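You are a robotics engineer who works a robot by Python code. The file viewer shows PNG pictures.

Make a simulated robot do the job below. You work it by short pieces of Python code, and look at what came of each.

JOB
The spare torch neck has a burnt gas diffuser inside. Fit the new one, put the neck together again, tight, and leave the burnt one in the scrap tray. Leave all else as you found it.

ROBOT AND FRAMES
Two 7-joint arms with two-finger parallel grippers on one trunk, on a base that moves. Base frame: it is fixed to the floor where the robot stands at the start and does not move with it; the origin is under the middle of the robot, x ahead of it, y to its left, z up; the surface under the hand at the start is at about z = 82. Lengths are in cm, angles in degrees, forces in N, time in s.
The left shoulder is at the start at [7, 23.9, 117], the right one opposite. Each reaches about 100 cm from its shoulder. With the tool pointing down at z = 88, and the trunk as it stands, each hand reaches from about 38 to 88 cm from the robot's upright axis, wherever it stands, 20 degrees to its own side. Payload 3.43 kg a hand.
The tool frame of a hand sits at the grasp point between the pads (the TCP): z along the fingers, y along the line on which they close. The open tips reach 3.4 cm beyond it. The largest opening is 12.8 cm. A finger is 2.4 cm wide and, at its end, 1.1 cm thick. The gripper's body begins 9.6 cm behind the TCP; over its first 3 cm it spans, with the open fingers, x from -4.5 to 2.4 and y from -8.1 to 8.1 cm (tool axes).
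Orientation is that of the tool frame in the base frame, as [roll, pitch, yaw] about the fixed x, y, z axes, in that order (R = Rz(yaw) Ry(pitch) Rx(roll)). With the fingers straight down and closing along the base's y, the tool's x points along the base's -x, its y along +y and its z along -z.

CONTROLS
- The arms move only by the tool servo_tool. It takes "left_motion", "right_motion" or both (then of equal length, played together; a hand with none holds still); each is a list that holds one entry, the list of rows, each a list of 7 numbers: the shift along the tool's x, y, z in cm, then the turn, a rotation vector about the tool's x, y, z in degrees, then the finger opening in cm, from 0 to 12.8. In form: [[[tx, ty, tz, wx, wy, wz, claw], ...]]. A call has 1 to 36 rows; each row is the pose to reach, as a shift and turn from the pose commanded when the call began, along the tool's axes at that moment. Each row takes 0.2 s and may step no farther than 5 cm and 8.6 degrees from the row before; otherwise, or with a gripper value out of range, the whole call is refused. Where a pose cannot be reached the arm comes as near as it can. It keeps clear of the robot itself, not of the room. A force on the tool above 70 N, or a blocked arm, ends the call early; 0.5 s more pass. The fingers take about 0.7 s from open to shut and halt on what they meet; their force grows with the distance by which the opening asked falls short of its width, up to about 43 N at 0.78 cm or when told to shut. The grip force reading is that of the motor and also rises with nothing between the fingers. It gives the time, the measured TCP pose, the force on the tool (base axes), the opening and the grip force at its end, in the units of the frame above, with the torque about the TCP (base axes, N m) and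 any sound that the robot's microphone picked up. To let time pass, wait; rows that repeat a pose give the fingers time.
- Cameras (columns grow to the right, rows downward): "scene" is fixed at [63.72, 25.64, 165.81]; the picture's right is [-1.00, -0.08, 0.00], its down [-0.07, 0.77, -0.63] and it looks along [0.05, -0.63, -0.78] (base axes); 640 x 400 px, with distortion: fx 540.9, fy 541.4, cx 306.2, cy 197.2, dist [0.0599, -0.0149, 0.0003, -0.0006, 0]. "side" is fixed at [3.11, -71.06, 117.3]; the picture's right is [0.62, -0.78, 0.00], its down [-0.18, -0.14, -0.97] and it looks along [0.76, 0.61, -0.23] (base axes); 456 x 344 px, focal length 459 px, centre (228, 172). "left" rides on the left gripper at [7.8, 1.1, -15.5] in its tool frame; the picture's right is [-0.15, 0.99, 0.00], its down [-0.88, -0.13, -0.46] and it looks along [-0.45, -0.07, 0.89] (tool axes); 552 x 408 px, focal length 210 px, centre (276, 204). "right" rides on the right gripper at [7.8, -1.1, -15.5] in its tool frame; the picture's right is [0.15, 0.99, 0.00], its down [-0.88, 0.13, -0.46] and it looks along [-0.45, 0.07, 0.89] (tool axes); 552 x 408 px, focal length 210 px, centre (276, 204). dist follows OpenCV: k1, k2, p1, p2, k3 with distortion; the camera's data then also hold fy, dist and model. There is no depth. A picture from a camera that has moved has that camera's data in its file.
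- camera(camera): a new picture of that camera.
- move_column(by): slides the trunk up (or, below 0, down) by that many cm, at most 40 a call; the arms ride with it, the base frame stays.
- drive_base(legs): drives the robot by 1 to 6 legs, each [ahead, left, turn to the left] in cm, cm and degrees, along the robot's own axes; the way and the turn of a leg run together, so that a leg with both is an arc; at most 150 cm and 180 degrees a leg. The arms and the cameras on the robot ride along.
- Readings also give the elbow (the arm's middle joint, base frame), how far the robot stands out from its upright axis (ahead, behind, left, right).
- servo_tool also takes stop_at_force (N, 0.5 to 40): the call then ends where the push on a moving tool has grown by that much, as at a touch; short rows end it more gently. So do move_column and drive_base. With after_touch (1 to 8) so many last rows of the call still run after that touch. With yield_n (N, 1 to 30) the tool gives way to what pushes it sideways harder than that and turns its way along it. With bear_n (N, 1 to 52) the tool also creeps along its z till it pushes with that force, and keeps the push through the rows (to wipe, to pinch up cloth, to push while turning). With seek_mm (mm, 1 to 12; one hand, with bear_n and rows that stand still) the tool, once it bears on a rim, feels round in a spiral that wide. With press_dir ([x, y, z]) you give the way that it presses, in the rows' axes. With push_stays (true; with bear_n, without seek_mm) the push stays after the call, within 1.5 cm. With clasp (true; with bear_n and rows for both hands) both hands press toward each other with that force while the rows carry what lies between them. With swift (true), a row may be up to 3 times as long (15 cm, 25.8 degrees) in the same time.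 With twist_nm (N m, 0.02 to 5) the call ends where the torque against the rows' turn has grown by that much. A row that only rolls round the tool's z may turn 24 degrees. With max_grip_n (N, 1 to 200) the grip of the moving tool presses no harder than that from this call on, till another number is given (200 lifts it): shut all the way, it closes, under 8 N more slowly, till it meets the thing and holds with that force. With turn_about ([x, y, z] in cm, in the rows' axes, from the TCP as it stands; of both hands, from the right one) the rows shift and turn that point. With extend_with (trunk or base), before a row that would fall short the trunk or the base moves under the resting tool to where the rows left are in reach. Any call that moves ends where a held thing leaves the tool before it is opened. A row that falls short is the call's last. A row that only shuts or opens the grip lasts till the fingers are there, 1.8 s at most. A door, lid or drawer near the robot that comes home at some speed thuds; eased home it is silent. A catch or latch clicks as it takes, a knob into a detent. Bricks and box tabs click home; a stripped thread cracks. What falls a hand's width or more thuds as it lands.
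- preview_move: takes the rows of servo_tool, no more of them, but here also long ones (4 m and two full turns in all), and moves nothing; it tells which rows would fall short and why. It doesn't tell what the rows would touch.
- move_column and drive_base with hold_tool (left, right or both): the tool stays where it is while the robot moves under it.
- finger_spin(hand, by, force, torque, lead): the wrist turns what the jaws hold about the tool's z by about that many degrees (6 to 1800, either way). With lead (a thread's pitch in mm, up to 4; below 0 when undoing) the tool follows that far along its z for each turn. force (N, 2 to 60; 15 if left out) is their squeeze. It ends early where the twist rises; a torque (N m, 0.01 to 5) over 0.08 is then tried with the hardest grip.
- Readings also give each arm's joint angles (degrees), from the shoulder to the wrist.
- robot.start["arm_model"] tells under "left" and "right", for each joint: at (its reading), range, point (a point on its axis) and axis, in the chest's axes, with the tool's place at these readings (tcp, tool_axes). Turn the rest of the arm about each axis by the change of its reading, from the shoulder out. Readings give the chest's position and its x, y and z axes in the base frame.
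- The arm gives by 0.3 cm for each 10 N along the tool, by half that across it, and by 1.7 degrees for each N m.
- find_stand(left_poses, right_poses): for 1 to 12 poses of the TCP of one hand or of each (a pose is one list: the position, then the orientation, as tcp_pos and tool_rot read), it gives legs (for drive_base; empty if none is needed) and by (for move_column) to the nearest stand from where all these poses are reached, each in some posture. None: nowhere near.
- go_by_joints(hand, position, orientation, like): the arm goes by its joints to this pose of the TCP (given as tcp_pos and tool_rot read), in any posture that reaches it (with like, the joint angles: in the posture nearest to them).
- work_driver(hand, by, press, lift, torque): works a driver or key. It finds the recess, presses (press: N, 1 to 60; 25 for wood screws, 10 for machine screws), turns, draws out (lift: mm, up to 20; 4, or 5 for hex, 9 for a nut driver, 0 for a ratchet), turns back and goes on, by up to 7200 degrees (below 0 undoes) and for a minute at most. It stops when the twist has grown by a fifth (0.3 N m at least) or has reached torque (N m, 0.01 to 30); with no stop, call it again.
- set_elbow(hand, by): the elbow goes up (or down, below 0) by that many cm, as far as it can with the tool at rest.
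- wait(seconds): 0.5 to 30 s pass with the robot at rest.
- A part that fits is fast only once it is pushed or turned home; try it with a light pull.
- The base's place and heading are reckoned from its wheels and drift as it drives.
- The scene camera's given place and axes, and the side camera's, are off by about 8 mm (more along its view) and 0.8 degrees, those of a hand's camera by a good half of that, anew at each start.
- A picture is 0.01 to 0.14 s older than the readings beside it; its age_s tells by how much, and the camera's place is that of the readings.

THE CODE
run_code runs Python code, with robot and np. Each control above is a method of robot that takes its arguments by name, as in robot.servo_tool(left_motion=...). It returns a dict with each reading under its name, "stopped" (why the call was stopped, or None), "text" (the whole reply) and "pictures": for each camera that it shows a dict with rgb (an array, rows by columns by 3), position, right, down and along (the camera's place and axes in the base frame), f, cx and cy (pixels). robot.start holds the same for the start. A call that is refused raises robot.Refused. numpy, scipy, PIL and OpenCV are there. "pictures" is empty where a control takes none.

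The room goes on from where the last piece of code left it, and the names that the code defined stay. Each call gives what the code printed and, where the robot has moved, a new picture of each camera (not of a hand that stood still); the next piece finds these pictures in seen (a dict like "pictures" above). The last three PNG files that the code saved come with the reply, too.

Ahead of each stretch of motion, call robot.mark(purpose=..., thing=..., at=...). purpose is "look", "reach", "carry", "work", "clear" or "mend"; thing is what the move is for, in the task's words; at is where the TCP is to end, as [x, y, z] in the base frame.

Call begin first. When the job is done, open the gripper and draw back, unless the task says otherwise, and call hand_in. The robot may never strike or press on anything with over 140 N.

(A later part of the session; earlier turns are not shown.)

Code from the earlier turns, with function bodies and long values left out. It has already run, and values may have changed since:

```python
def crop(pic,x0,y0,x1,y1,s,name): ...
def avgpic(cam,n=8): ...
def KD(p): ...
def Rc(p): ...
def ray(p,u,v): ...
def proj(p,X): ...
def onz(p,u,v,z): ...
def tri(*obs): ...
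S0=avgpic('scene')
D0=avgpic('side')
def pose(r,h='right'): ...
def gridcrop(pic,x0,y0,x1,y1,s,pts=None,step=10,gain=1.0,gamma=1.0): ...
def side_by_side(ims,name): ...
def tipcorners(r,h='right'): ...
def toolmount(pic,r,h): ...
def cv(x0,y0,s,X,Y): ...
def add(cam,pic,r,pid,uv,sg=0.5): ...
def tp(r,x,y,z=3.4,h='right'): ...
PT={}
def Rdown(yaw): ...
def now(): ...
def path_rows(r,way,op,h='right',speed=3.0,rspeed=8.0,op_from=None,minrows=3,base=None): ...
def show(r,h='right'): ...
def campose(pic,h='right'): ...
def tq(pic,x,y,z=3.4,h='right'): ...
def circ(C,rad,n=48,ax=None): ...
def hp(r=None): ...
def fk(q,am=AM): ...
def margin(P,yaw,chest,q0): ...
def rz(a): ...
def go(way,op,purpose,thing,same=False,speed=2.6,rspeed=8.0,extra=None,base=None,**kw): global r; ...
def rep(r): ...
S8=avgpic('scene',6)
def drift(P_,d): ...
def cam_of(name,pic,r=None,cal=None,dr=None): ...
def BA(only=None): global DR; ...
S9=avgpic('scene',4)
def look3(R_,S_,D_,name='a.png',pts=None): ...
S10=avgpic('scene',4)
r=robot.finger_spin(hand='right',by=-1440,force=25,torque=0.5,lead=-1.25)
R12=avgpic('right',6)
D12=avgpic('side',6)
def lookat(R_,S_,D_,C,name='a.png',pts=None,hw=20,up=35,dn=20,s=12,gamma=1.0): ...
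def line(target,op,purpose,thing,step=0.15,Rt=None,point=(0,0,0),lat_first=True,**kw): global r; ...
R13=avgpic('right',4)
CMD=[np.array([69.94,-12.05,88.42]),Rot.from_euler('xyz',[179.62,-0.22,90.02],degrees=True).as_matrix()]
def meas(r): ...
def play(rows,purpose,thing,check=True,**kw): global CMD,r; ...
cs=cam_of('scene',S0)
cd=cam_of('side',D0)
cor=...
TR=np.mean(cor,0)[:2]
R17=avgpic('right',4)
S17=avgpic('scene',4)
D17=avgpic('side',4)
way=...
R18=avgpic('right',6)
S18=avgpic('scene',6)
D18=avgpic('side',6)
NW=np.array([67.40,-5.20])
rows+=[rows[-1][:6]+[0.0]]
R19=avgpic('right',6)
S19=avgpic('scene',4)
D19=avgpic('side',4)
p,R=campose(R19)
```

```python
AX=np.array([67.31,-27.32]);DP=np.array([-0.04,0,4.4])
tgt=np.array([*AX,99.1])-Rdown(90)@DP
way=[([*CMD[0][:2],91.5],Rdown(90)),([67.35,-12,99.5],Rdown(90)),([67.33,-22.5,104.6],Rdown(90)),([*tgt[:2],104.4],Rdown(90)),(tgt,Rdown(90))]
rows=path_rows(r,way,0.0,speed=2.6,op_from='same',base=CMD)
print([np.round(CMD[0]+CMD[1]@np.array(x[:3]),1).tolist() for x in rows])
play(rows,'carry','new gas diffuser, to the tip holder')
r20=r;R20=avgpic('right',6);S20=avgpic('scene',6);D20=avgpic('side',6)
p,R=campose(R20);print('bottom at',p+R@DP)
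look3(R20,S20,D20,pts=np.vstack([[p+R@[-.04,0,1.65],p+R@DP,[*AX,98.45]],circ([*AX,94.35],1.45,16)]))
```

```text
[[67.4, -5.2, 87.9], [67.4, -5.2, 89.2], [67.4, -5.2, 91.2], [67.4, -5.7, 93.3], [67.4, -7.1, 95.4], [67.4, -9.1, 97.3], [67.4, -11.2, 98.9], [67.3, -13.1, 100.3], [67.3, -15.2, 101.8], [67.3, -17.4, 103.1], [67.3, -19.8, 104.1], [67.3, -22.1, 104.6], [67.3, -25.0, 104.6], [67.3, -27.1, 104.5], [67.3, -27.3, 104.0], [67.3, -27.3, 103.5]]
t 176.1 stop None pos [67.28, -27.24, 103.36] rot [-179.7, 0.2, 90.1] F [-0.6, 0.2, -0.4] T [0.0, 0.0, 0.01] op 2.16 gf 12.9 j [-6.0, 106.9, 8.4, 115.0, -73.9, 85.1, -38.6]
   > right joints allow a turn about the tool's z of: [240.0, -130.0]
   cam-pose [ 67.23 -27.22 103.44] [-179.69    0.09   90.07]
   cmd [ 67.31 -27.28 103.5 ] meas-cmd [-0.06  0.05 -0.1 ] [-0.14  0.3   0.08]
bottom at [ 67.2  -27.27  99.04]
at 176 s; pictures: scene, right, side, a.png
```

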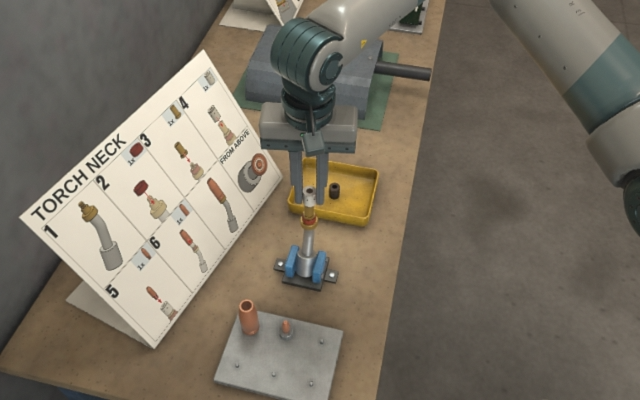

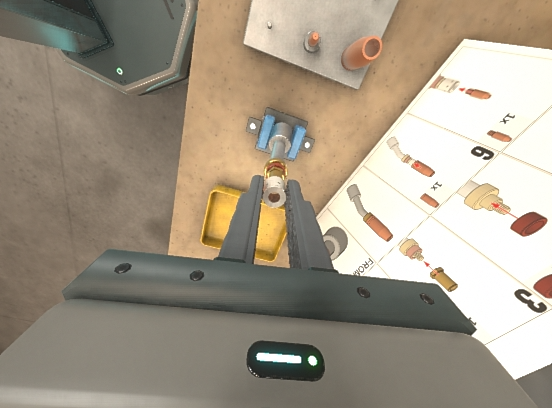

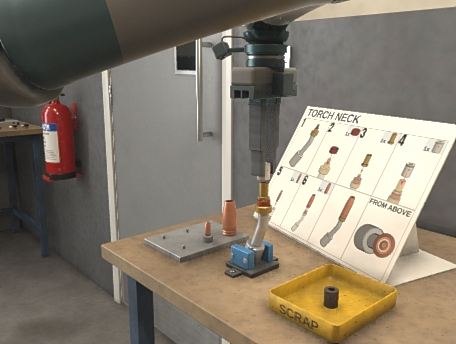

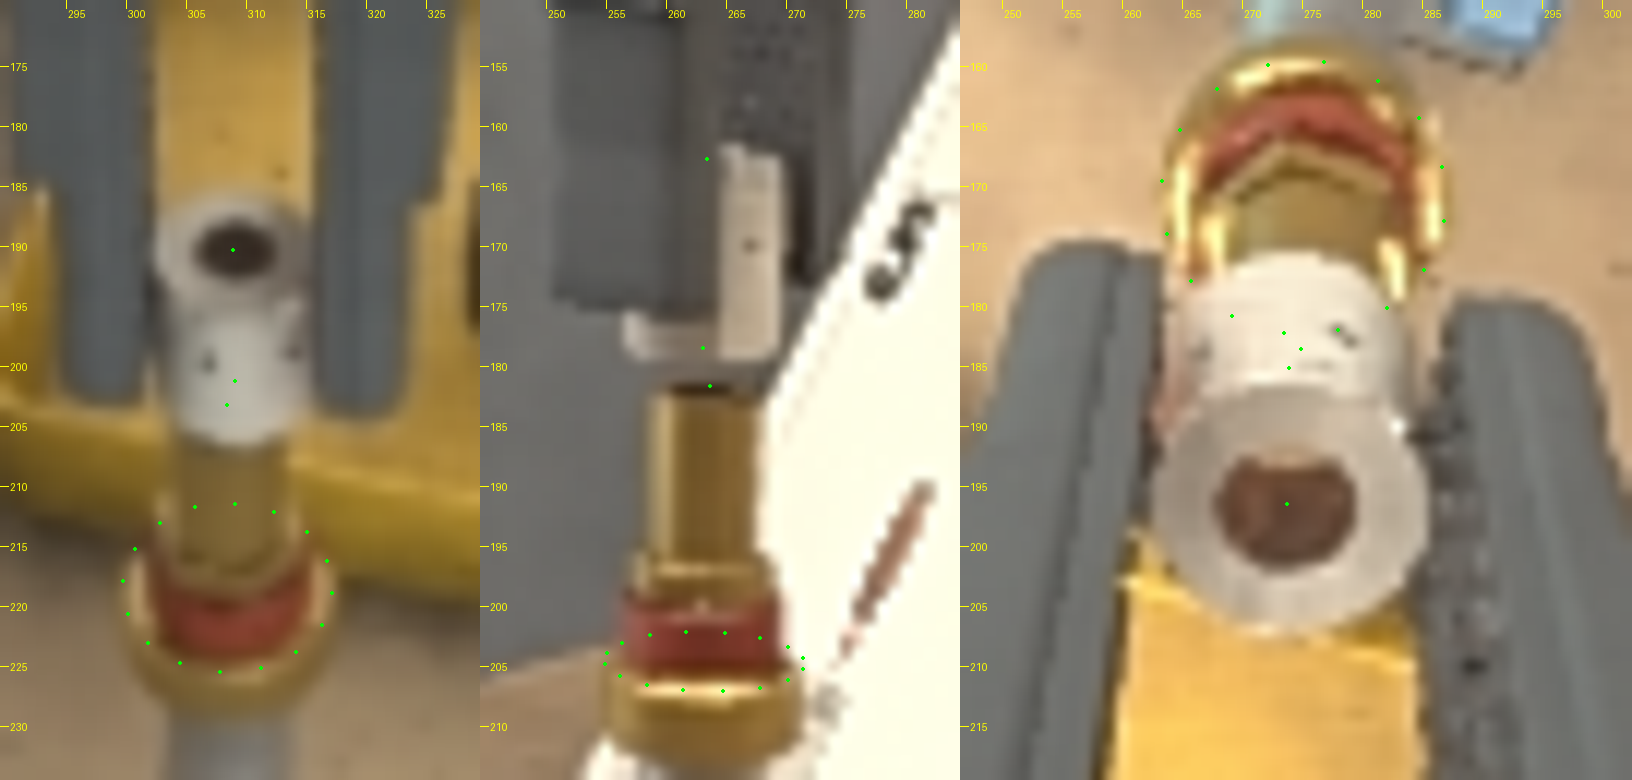

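```python
zs=[0.15,0.3,0.45,0.6,0.75,0.9,1.1,1.4,1.7,2.0,2.3,2.6,2.85,3.0,3.1,3.2,3.3,3.4,3.5,3.6]
rows=[[-0.01,0.02,z,0,0,0,0] for z in zs]
play(rows,'carry','new gas diffuser, onto the tip holder',stop_at_force=4)
r21=r;R21=avgpic('right',6);S21=avgpic('scene',6);D21=avgpic('side',6)
p,R=campose(R21);print('bottom at',p+R@DP)
look3(R21,S21,D21,pts=np.vstack([[p+R@[-.04,0,1.65],p+R@DP,[*AX,98.65]]]))
```

```text
t 180.2 stop stopped in row 18 (right hand): the force on the tool changed by as much as was asked; the commanded pose now lies on the row's line, as far along as the tool got pos [67.42, -27.22, 100.37] rot [-179.8, 0.1, 90.2] F [0.9, 0.7, 1.3] T [0.04, -0.03, 0.0] op 2.16 gf 12.9 j [-7.9, 105.1, 7.0, 115.9, -77.0, 82.5, -37.9]
   > right joints allow a turn about the tool's z of: [240.0, -130.0]
   > stopped in row 18 (right hand): the force on the tool changed by as much as was asked; the commanded pose now lies on the row's line, as far along as the tool got
   cam-pose [ 67.32 -27.22 100.33] [-179.82    0.05   90.15]
   cmd [ 67.33 -27.29 100.35] meas-cmd [0.04 0.07 0.  ] [-0.08  0.19  0.18]
bottom at [ 67.31 -27.27  95.93]
at 180 s; pictures: scene, right, side, a.png
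```

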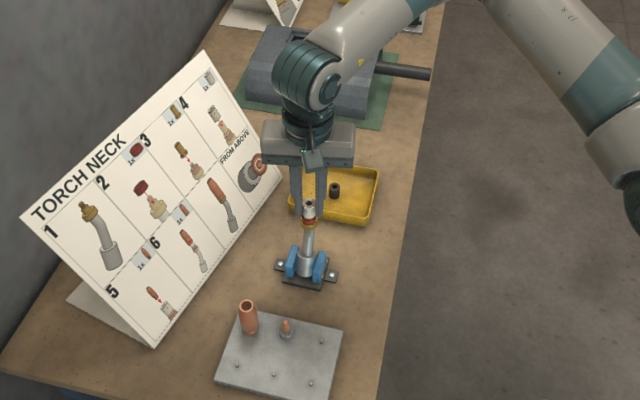

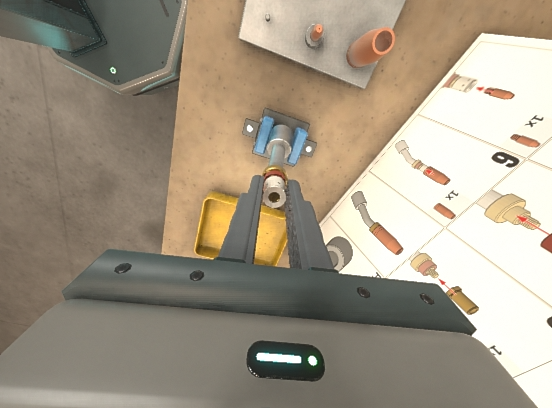

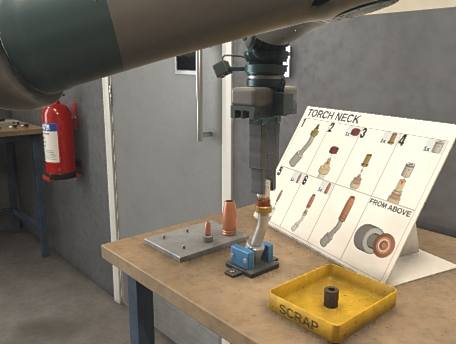

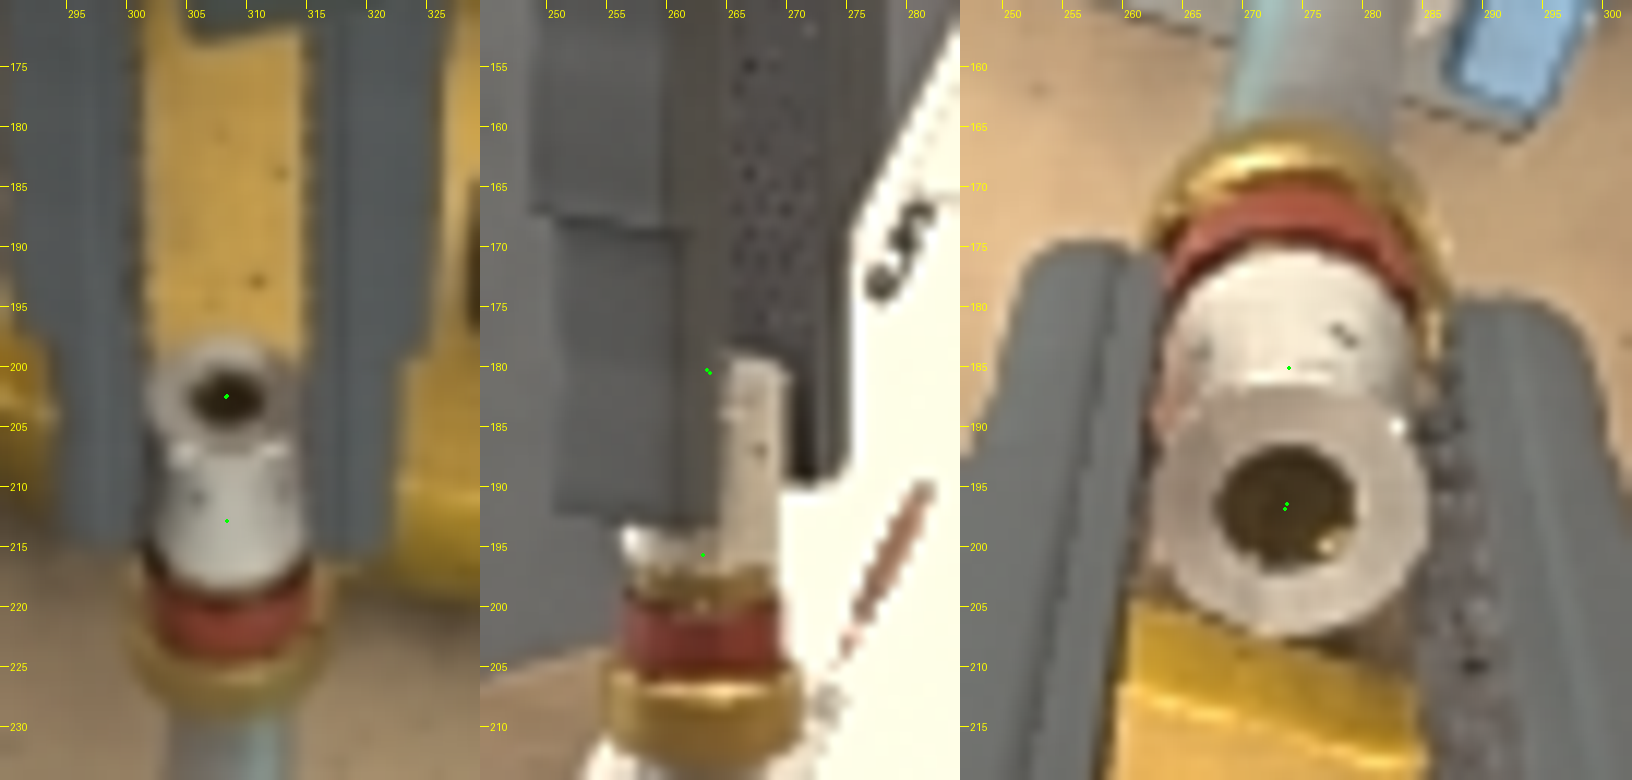

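```python
SK=np.array([69.95,-12.05])
way=[([*CMD[0][:2],103.3],Rdown(90)),([67.9,-23.3,103.3],Rdown(90)),([*SK,94.5],Rdown(90)),([*SK,91.8],Rdown(90))]
rows=[[0,0,0,0,0,0,3.3]]+path_rows(r,way,3.3,speed=2.4,op_from='same',base=CMD)
for i in range(len(rows)):
    if i>=6: rows[i][6]=max(2.4,3.3-0.45*(i-5))
print([np.round(CMD[0]+CMD[1]@np.array(x[:3]),1).tolist() for x in rows])
play(rows,'reach','contact tip')
r22=r;R22=avgpic('right',6);S22=avgpic('scene',6);D22=avgpic('side',6)
TT=np.array([*SK,87.3])
p,R=campose(R22);lookat(R22,S22,D22,TT,pts=np.array([TT,PT['sock'],p+R@[0,0,p[2]-87.3],p+R@[0,0,p[2]-84.25]]),up=25,dn=30)
side_by_side([gridcrop(D12,245,165,285,215,14,step=5),gridcrop(D22,245,165,285,215,14,step=5)],'b.png')
```

```text
[[67.3, -27.3, 100.4], [67.3, -27.3, 101.0], [67.3, -27.3, 102.7], [67.4, -26.8, 103.3], [67.8, -24.0, 103.3], [68.2, -21.7, 103.1], [68.6, -19.4, 102.3], [69.0, -17.0, 101.0], [69.4, -14.9, 99.4], [69.7, -13.2, 97.5], [69.9, -12.2, 95.6], [70.0, -12.0, 93.7], [70.0, -12.0, 92.3], [70.0, -12.0, 91.8]]
t 183.7 stop None pos [69.88, -11.9, 91.82] rot [-180.0, 0.2, 90.1] F [0.1, 0.7, -0.6] T [-0.03, -0.01, 0.01] op 2.39 gf 0.1 j [-44.8, 129.1, 22.8, 114.4, -74.1, 54.4, -22.8]
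   > right joints allow a turn about the tool's z of: [210.0, -150.0]
   cam-pose [ 69.84 -11.93  91.92] [-179.98    0.08   90.03]
   cmd [ 69.95 -12.05  91.8 ] meas-cmd [-0.09  0.13  0.07] [-0.14  0.01  0.07]
at 184 s; pictures: scene, right, side, a.png, b.png
```

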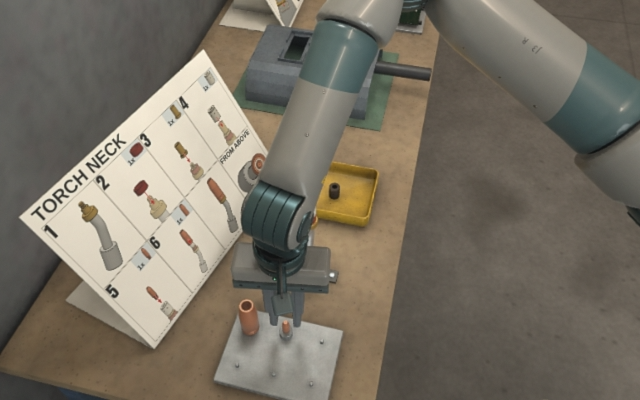

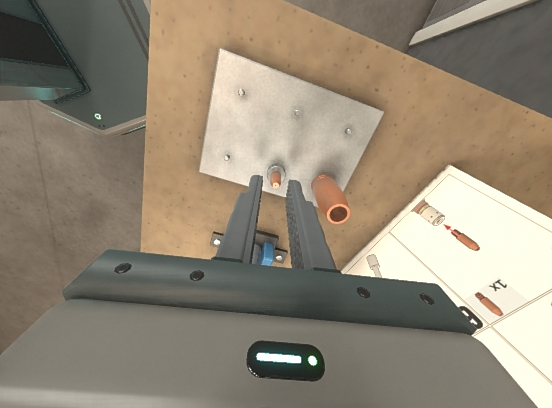

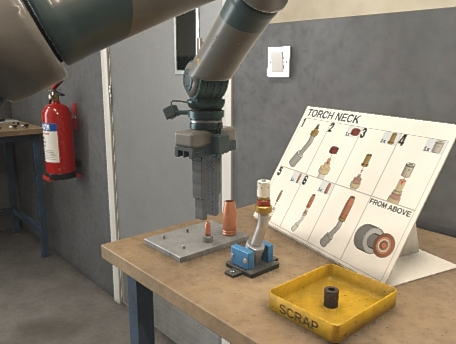

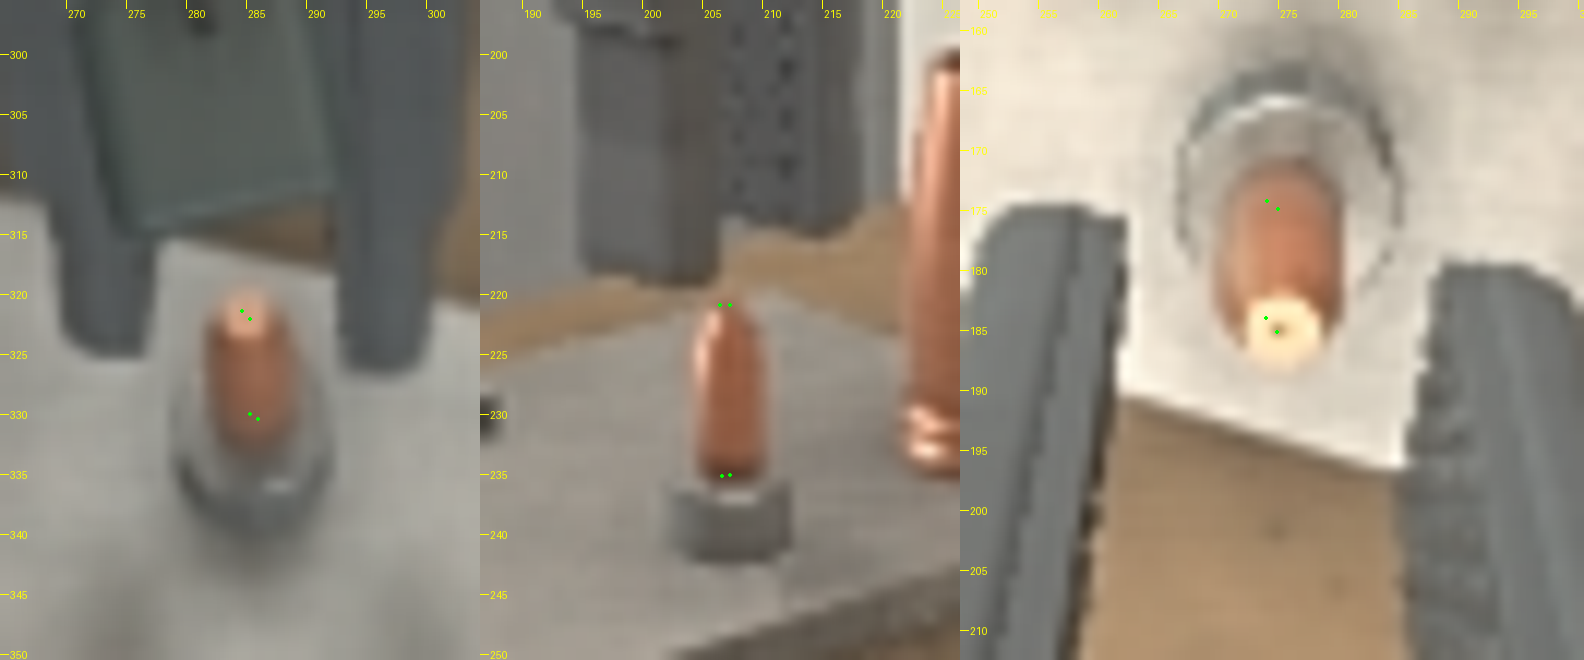

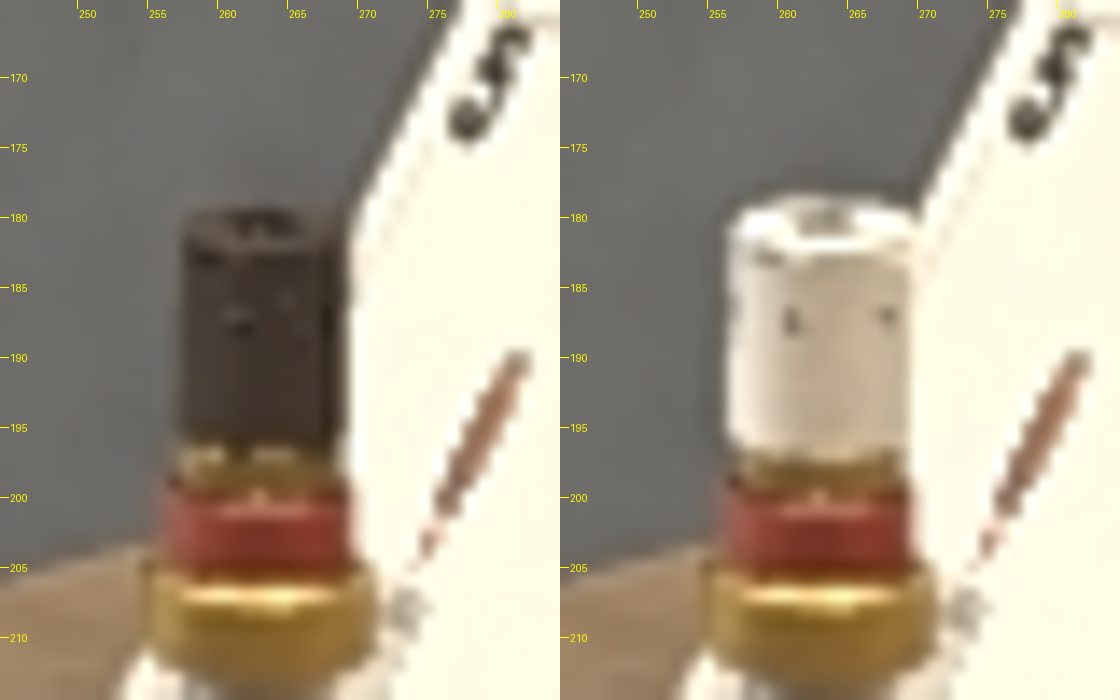

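```python
CMD[0]+=np.array([-0.04,0.09,0.03])
rows=path_rows(r,[([*SK,88.4],Rdown(90))],1.9,speed=1.1,base=CMD);rows+=[rows[-1][:6]+[0.0]]
play(rows,'reach','contact tip',max_grip_n=25)
r23=r;R23=avgpic('right',6);S23=avgpic('scene',4);D23=avgpic('side',4)
p,R=campose(R23);lookat(R23,S23,D23,TT,pts=np.array([p+R@[0,0,1.1],p+R@[0,0,4.1]]),up=25,dn=30)
```

```text
t 185.8 stop None pos [70.02, -12.1, 88.28] rot [-179.8, 0.0, 90.1] F [0.0, 0.9, 0.0] T [0.03, 0.05, 0.0] op 1.05 gf 22.3 j [-49.2, 129.6, 22.2, 113.5, -76.7, 50.6, -21.7]
   > right joints allow a turn about the tool's z of: [200.0, -150.0]
   cam-pose [ 69.87 -12.19  88.46] [-179.8    -0.01   90.02]
   cmd [ 69.95 -12.05  88.4 ] meas-cmd [-0.01 -0.09 -0.03] [0.01 0.2  0.06]
at 186 s; pictures: scene, right, side, a.png
```

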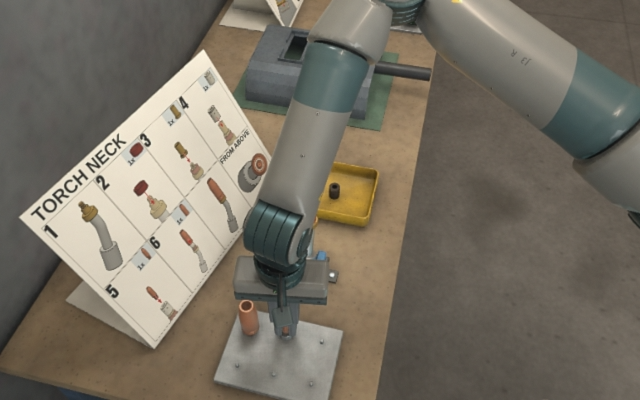

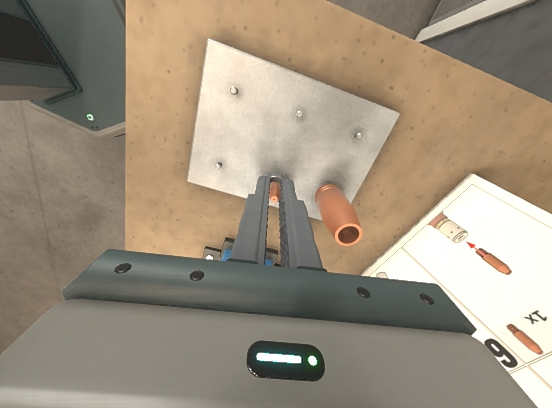

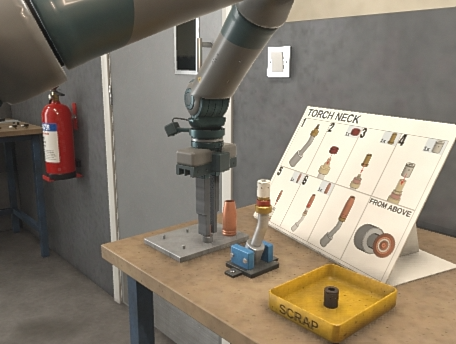

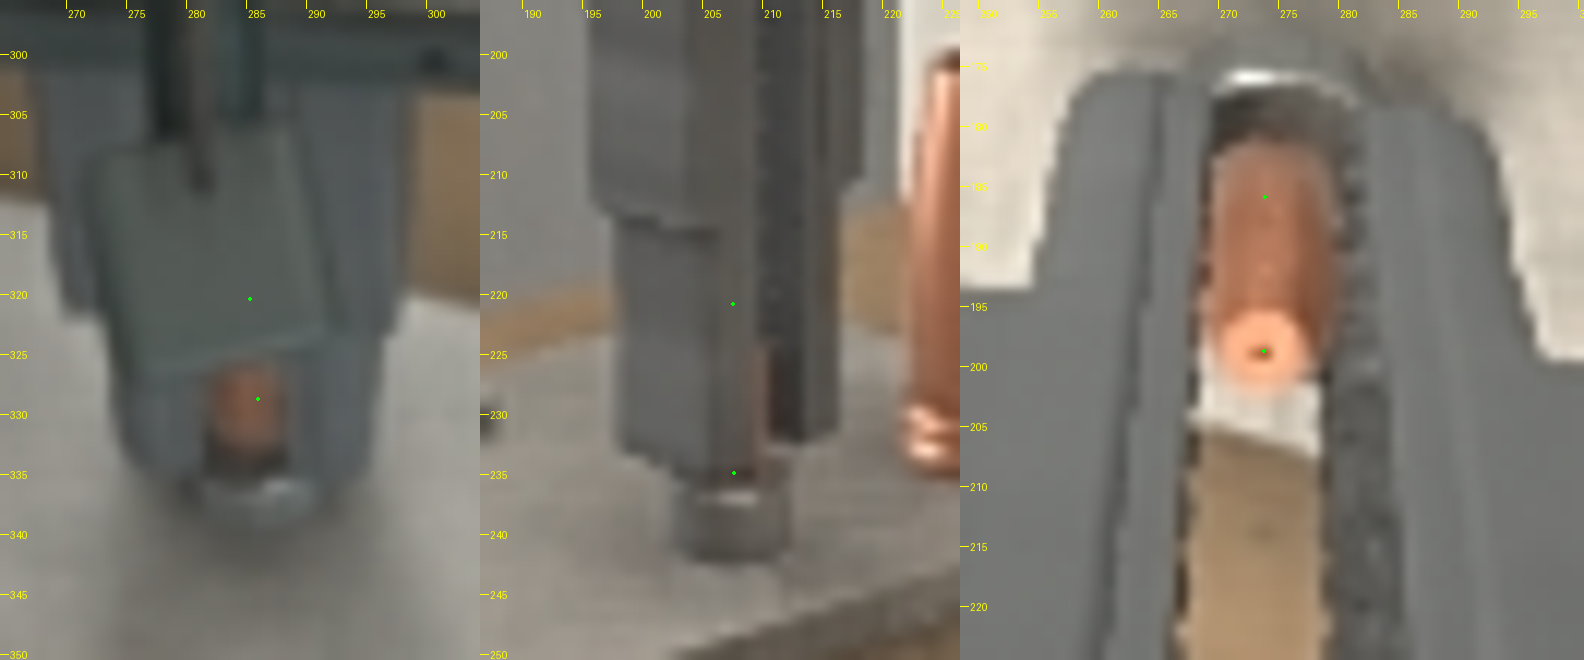

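```python
CMD[0]+=np.array([0,-0.04,0])
TPT=np.array([0,0,5.2])
way=[([*CMD[0][:2],91.5],Rdown(90)),([69.2,-16.5,100.5],Rdown(90)),([67.9,-23.5,105.5],Rdown(90)),([*AX,105.3],Rdown(90)),([*AX,104.4],Rdown(90))]
rows=path_rows(r,way,0.0,speed=2.4,op_from='same',base=CMD)
print([np.round(CMD[0]+CMD[1]@np.array(x[:3]),1).tolist() for x in rows])
play(rows,'carry','contact tip, back to the tip holder')
r24=r;R24=avgpic('right',6);S24=avgpic('scene',6);D24=avgpic('side',6)
p,R=campose(R24);print('bottom at',p+R@TPT)
look3(R24,S24,D24,pts=np.vstack([[p+R@[0,0,1.1],p+R@TPT,[*AX,98.65]]]))
```

```text
[[70.0, -12.1, 88.9], [70.0, -12.1, 90.2], [69.9, -12.1, 92.3], [69.8, -12.7, 94.6], [69.7, -13.8, 96.8], [69.4, -15.2, 98.8], [69.2, -16.6, 100.6], [68.9, -18.2, 102.4], [68.5, -20.1, 104.1], [68.1, -22.1, 105.3], [67.7, -24.4, 105.5], [67.4, -27.0, 105.4], [67.3, -27.3, 105.0], [67.3, -27.3, 104.4]]
t 189.2 stop None pos [67.39, -27.17, 104.37] rot [-179.8, 0.0, 90.1] F [1.0, 0.3, -0.5] T [0.0, -0.03, 0.01] op 1.05 gf 22.1 j [-5.1, 107.3, 8.6, 114.5, -73.1, 85.8, -38.9]
   > right joints allow a turn about the tool's z of: [240.0, -130.0]
   cam-pose [ 67.4  -27.26 104.4 ] [-179.85   -0.06   90.06]
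   cmd [ 67.31 -27.32 104.4 ] meas-cmd [ 0.08  0.1  -0.02] [0.03 0.18 0.08]
bottom at [ 67.38 -27.26  99.2 ]
at 189 s; pictures: scene, right, side, a.png
```

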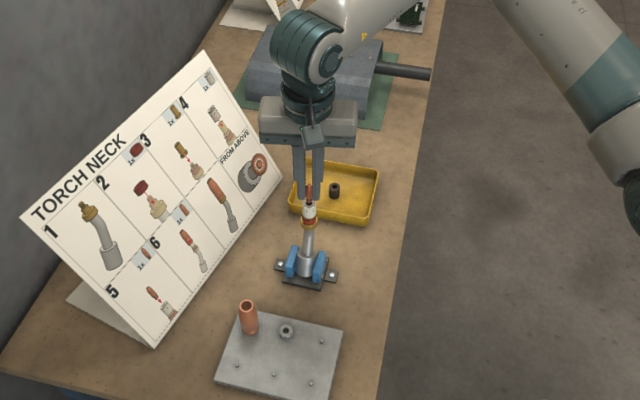

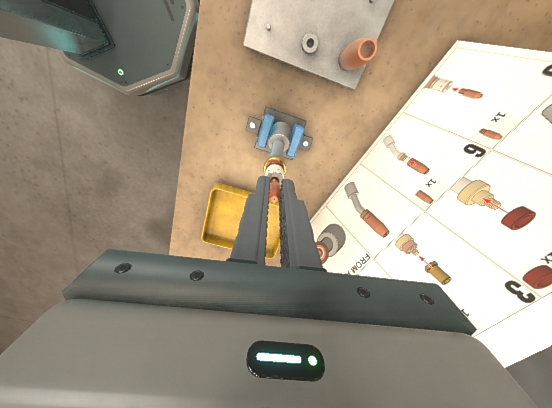

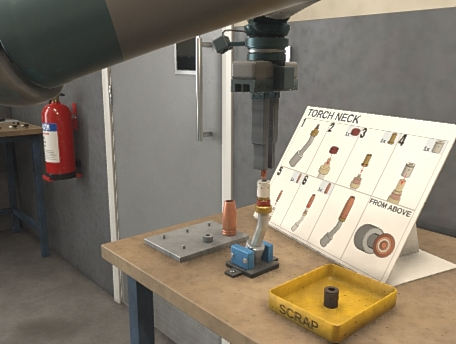

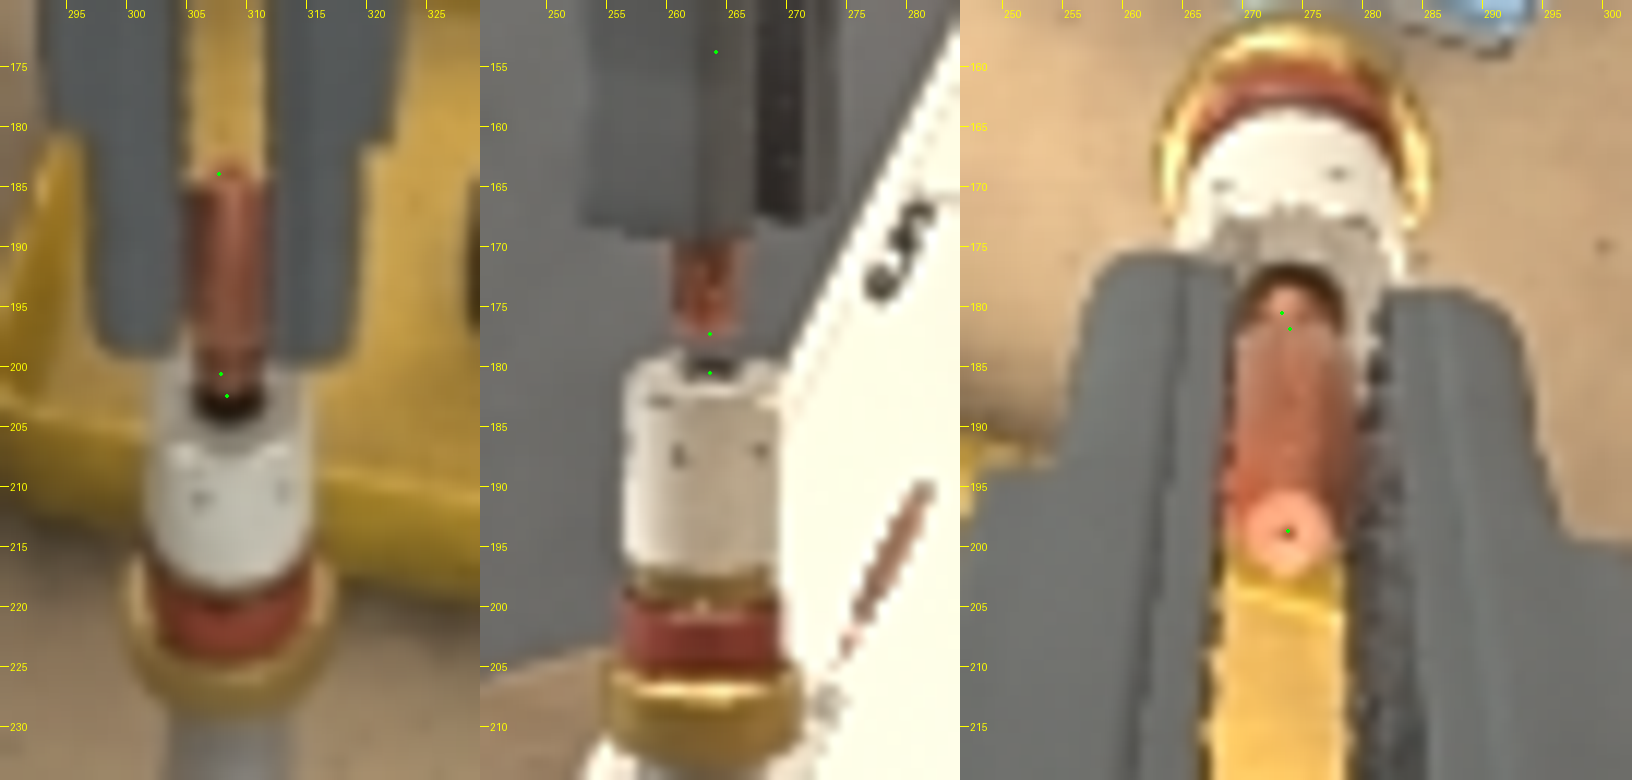

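```python
zs=[0.15,0.3,0.45,0.6,0.7,0.8,0.9,1.0,1.1,1.2,1.3,1.4,1.5,1.6]
rows=[[-0.02,-0.02,z,0,0,0,0] for z in zs]
play(rows,'carry','contact tip, into the tip holder',stop_at_force=3)
r25=r;R25=avgpic('right',6);S25=avgpic('scene',6);D25=avgpic('side',6)
p,R=campose(R25);print('bottom at',p+R@TPT)
look3(R25,S25,D25,pts=np.vstack([[p+R@[0,0,1.1],p+R@TPT,[*AX,98.65]]]))
```

```text
t 192.1 stop stopped in row 12 (right hand): the force on the tool changed by as much as was asked; the commanded pose now lies on the row's line, as far along as the tool got pos [67.45, -27.31, 103.39] rot [-179.9, 0.0, 90.1] F [0.9, 0.8, 0.6] T [0.03, -0.03, 0.01] op 1.05 gf 22.1 j [-5.4, 106.5, 7.9, 114.9, -74.2, 85.1, -38.7]
   > right joints allow a turn about the tool's z of: [240.0, -130.0]
   > stopped in row 12 (right hand): the force on the tool changed by as much as was asked; the commanded pose now lies on the row's line, as far along as the tool got
   cam-pose [ 67.35 -27.29 103.29] [-179.82   -0.11   90.04]
   cmd [ 67.29 -27.34 103.34] meas-cmd [0.11 0.04 0.  ] [0.05 0.14 0.07]
bottom at [ 67.33 -27.28  98.09]
at 192 s; pictures: scene, right, side, a.png
```

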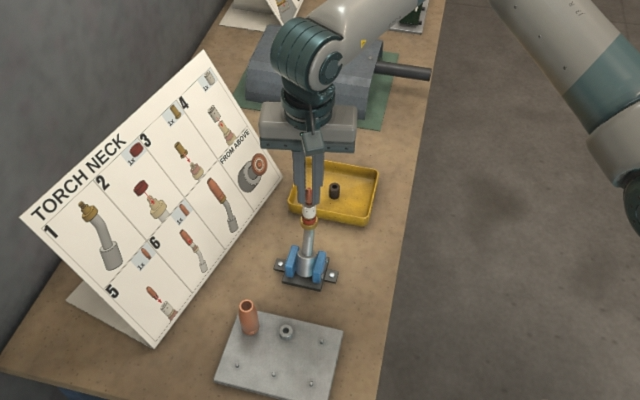

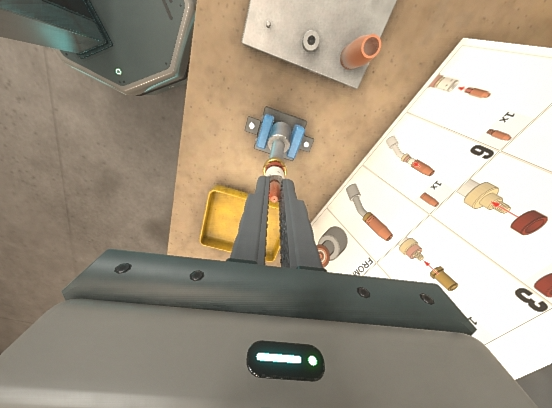

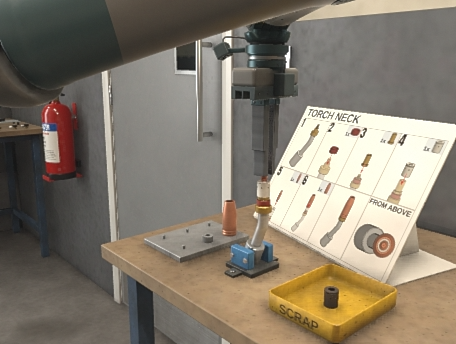

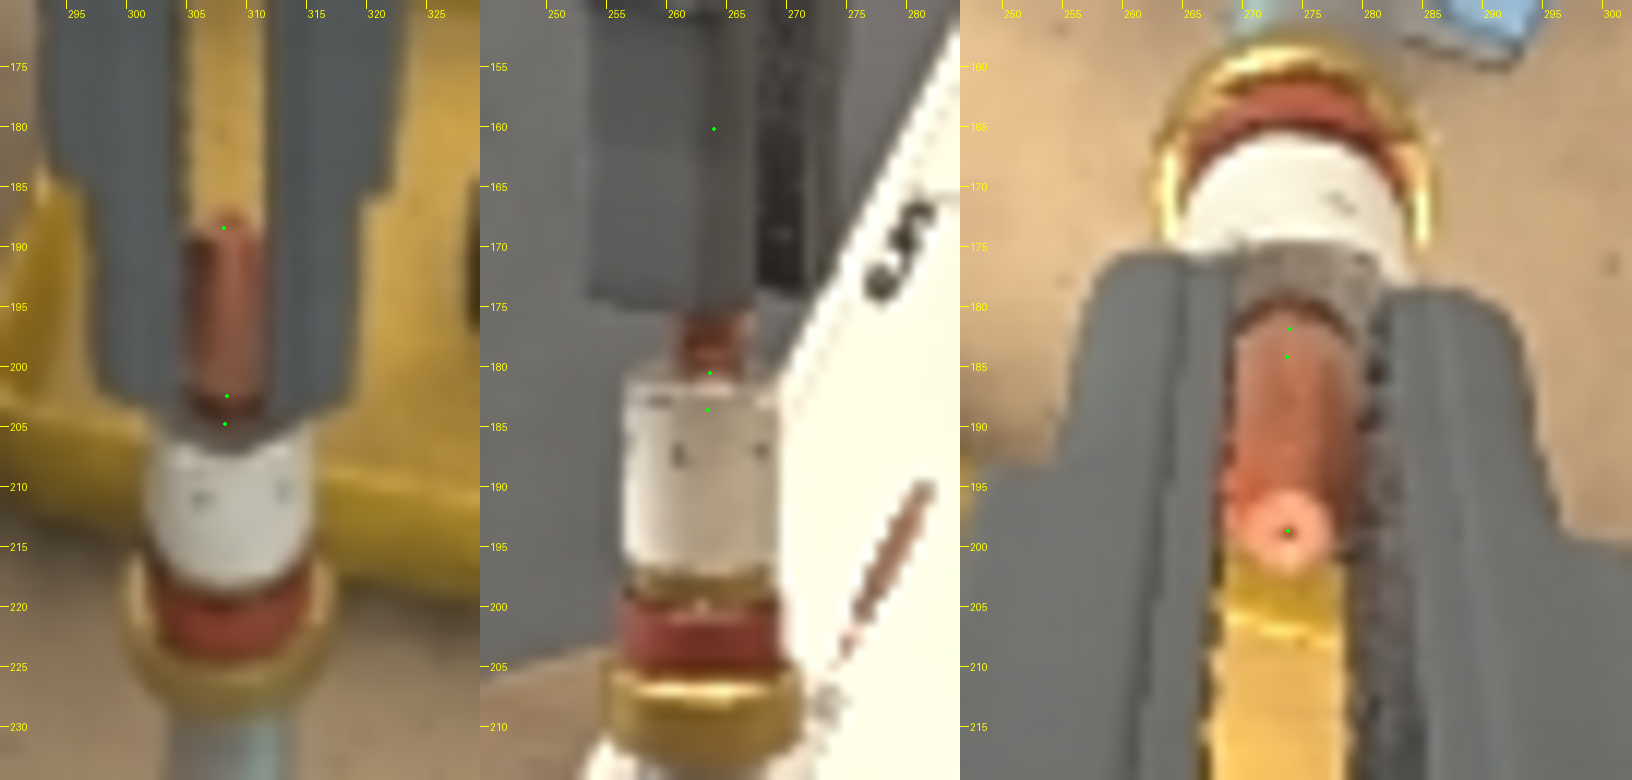

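```python
robot.mark(purpose='work',thing='contact tip: screw it in',at=[*AX,103.0])
r=robot.finger_spin(hand='right',by=720,force=20,torque=0.25,lead=1.25);rep(r)
r26=r;R26=avgpic('right',6);S26=avgpic('scene',6);D26=avgpic('side',6)
look3(R26,S26,D26)
side_by_side([gridcrop(P_,298,180,320,212,18,step=5) for P_ in (S25,S26,S10,S9)],'b.png')
```

```text
t 228.3 stop None pos [67.39, -27.32, 103.15] rot [179.9, 0.8, -90.0] F [-0.8, 0.0, -1.0] T [-0.02, -0.03, 0.01] op 1.87 gf 0.0 j [-8.8, 134.4, -15.7, 114.8, -51.9, 52.8, 123.8]
   > right_mean force: [-0.21, 0.28, -0.53]
   > fingers rolled: 720.0
   > strokes: 5
   cam-pose [ 67.45 -27.26 103.11] [179.84   0.83 -90.06]
at 228 s; pictures: scene, right, side, a.png, b.png
```

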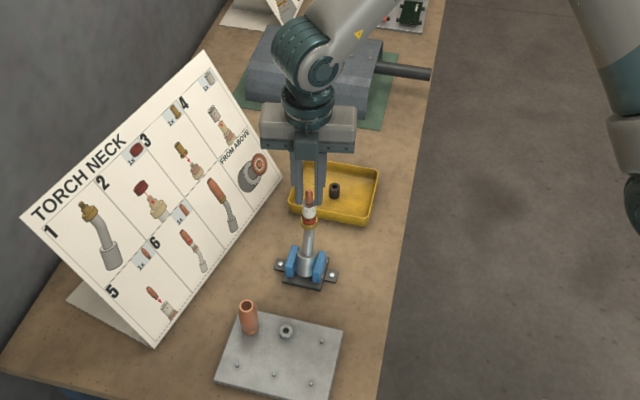

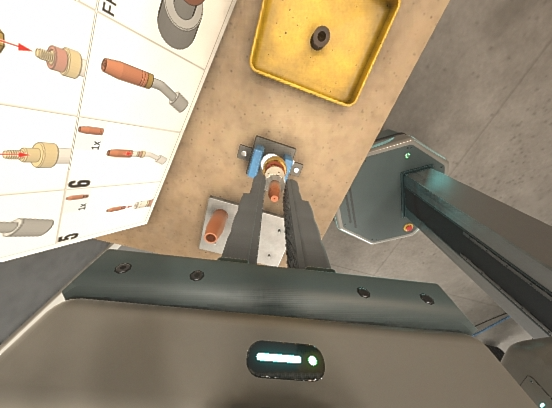

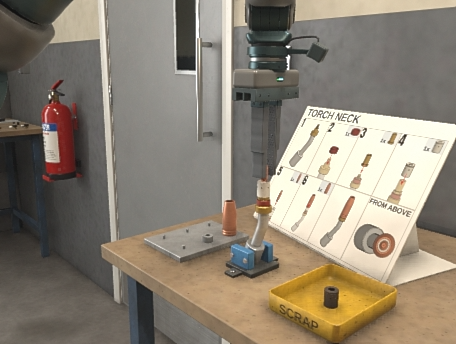

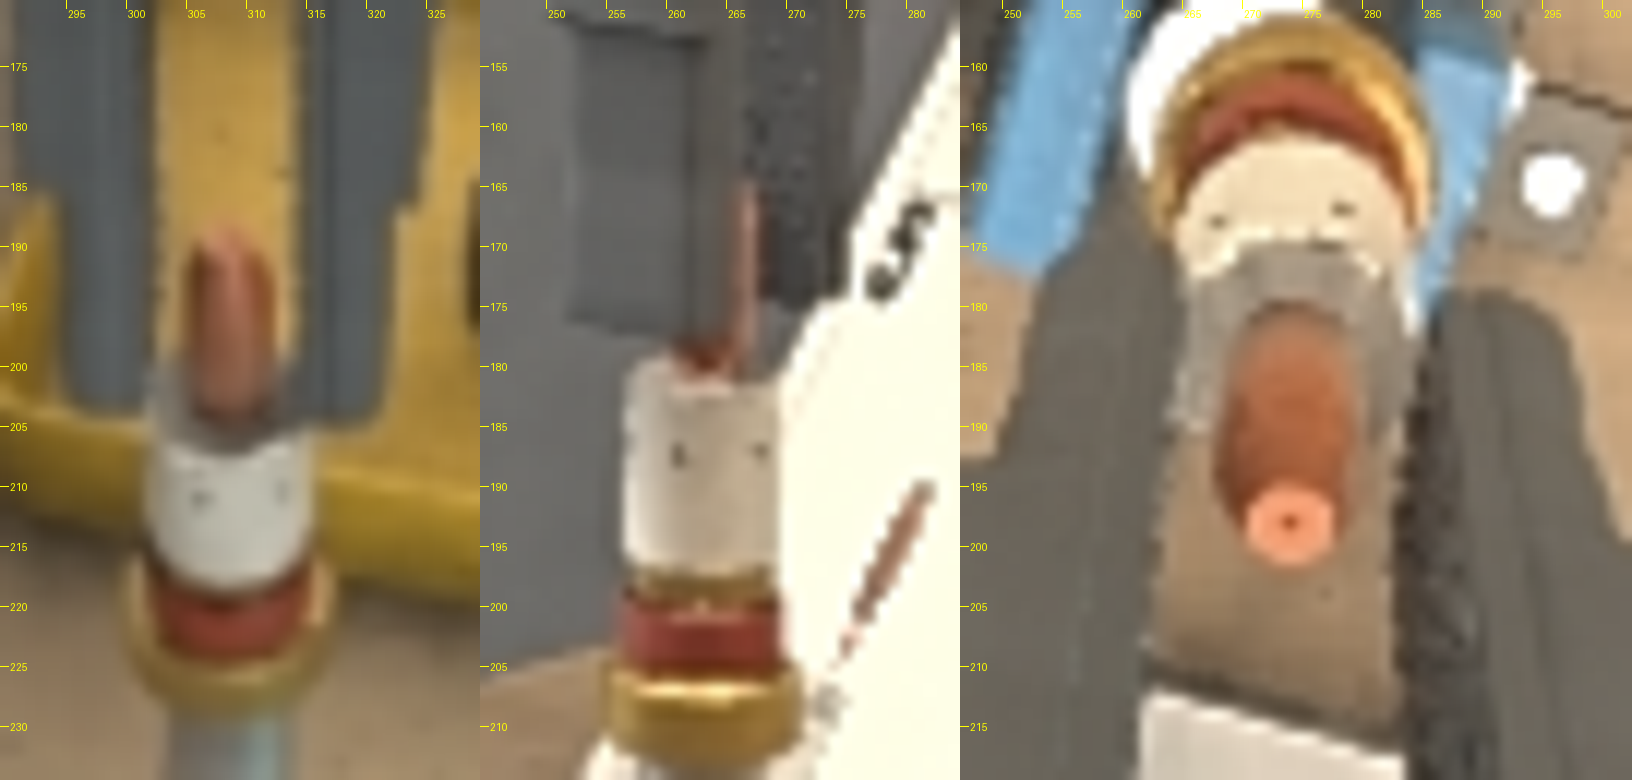

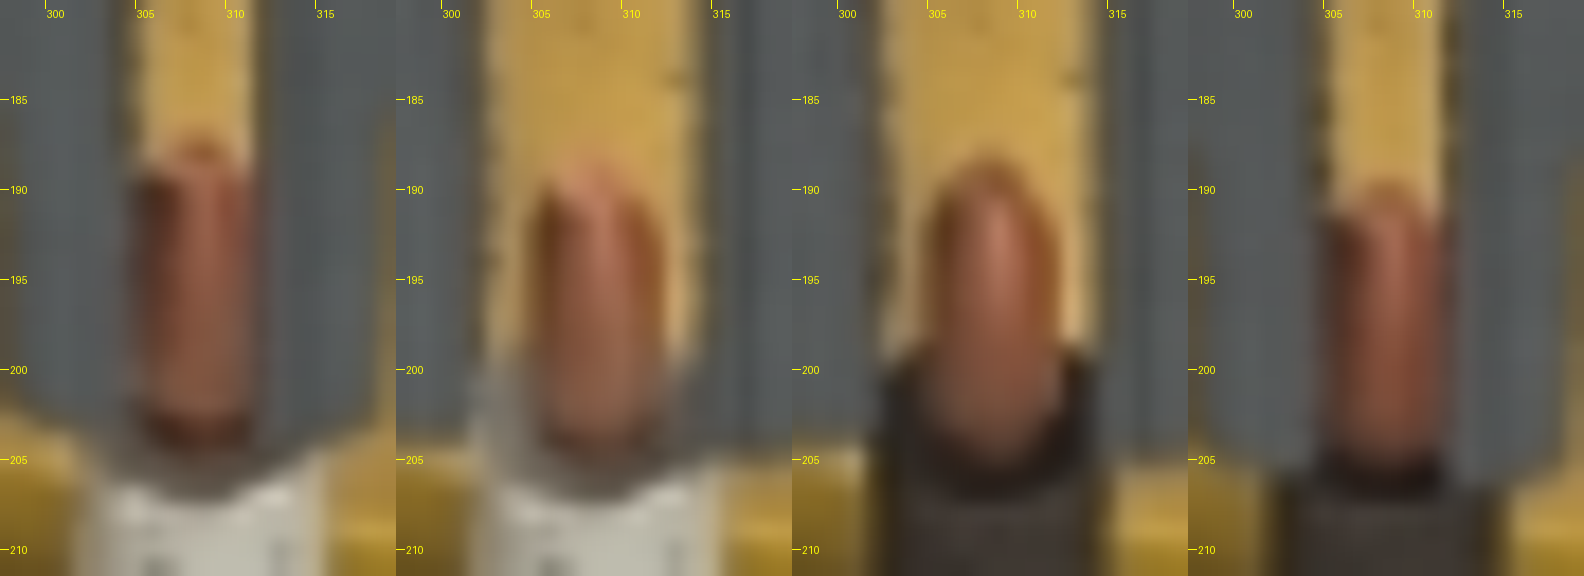

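```python
robot.mark(purpose='work',thing='contact tip: screw it tight',at=[*AX,102.7])
r=robot.finger_spin(hand='right',by=1260,force=20,torque=0.3,lead=1.25);rep(r)
r27=r;R27=avgpic('right',6);S27=avgpic('scene',6);D27=avgpic('side',6)
look3(R27,S27,D27,pts=np.array([PT['tiptop']]))
side_by_side([gridcrop(P_,298,180,320,212,18,step=5) for P_ in (S26,S27,S9,S8)],'b.png')
```

```text
t 279.1 stop it turns too hard, or the strokes slip, at about 0.21 N m pos [67.57, -27.33, 102.78] rot [179.9, 1.4, -107.0] F [-0.7, -0.5, -0.3] T [0.02, -0.03, -0.03] op 1.84 gf 0.1 j [-11.1, 139.7, -19.8, 115.1, -44.7, 46.5, 134.3]
   > right_mean force: [-0.17, -0.49, 0.15]
   > fingers rolled: 720.0
   > strokes: 6
   > stopped: it turns too hard, or the strokes slip, at about 0.21 N m
   cam-pose [ 67.44 -27.22 102.93] [ 179.8     1.48 -107.02]
at 279 s; pictures: scene, right, side, a.png, b.png
```

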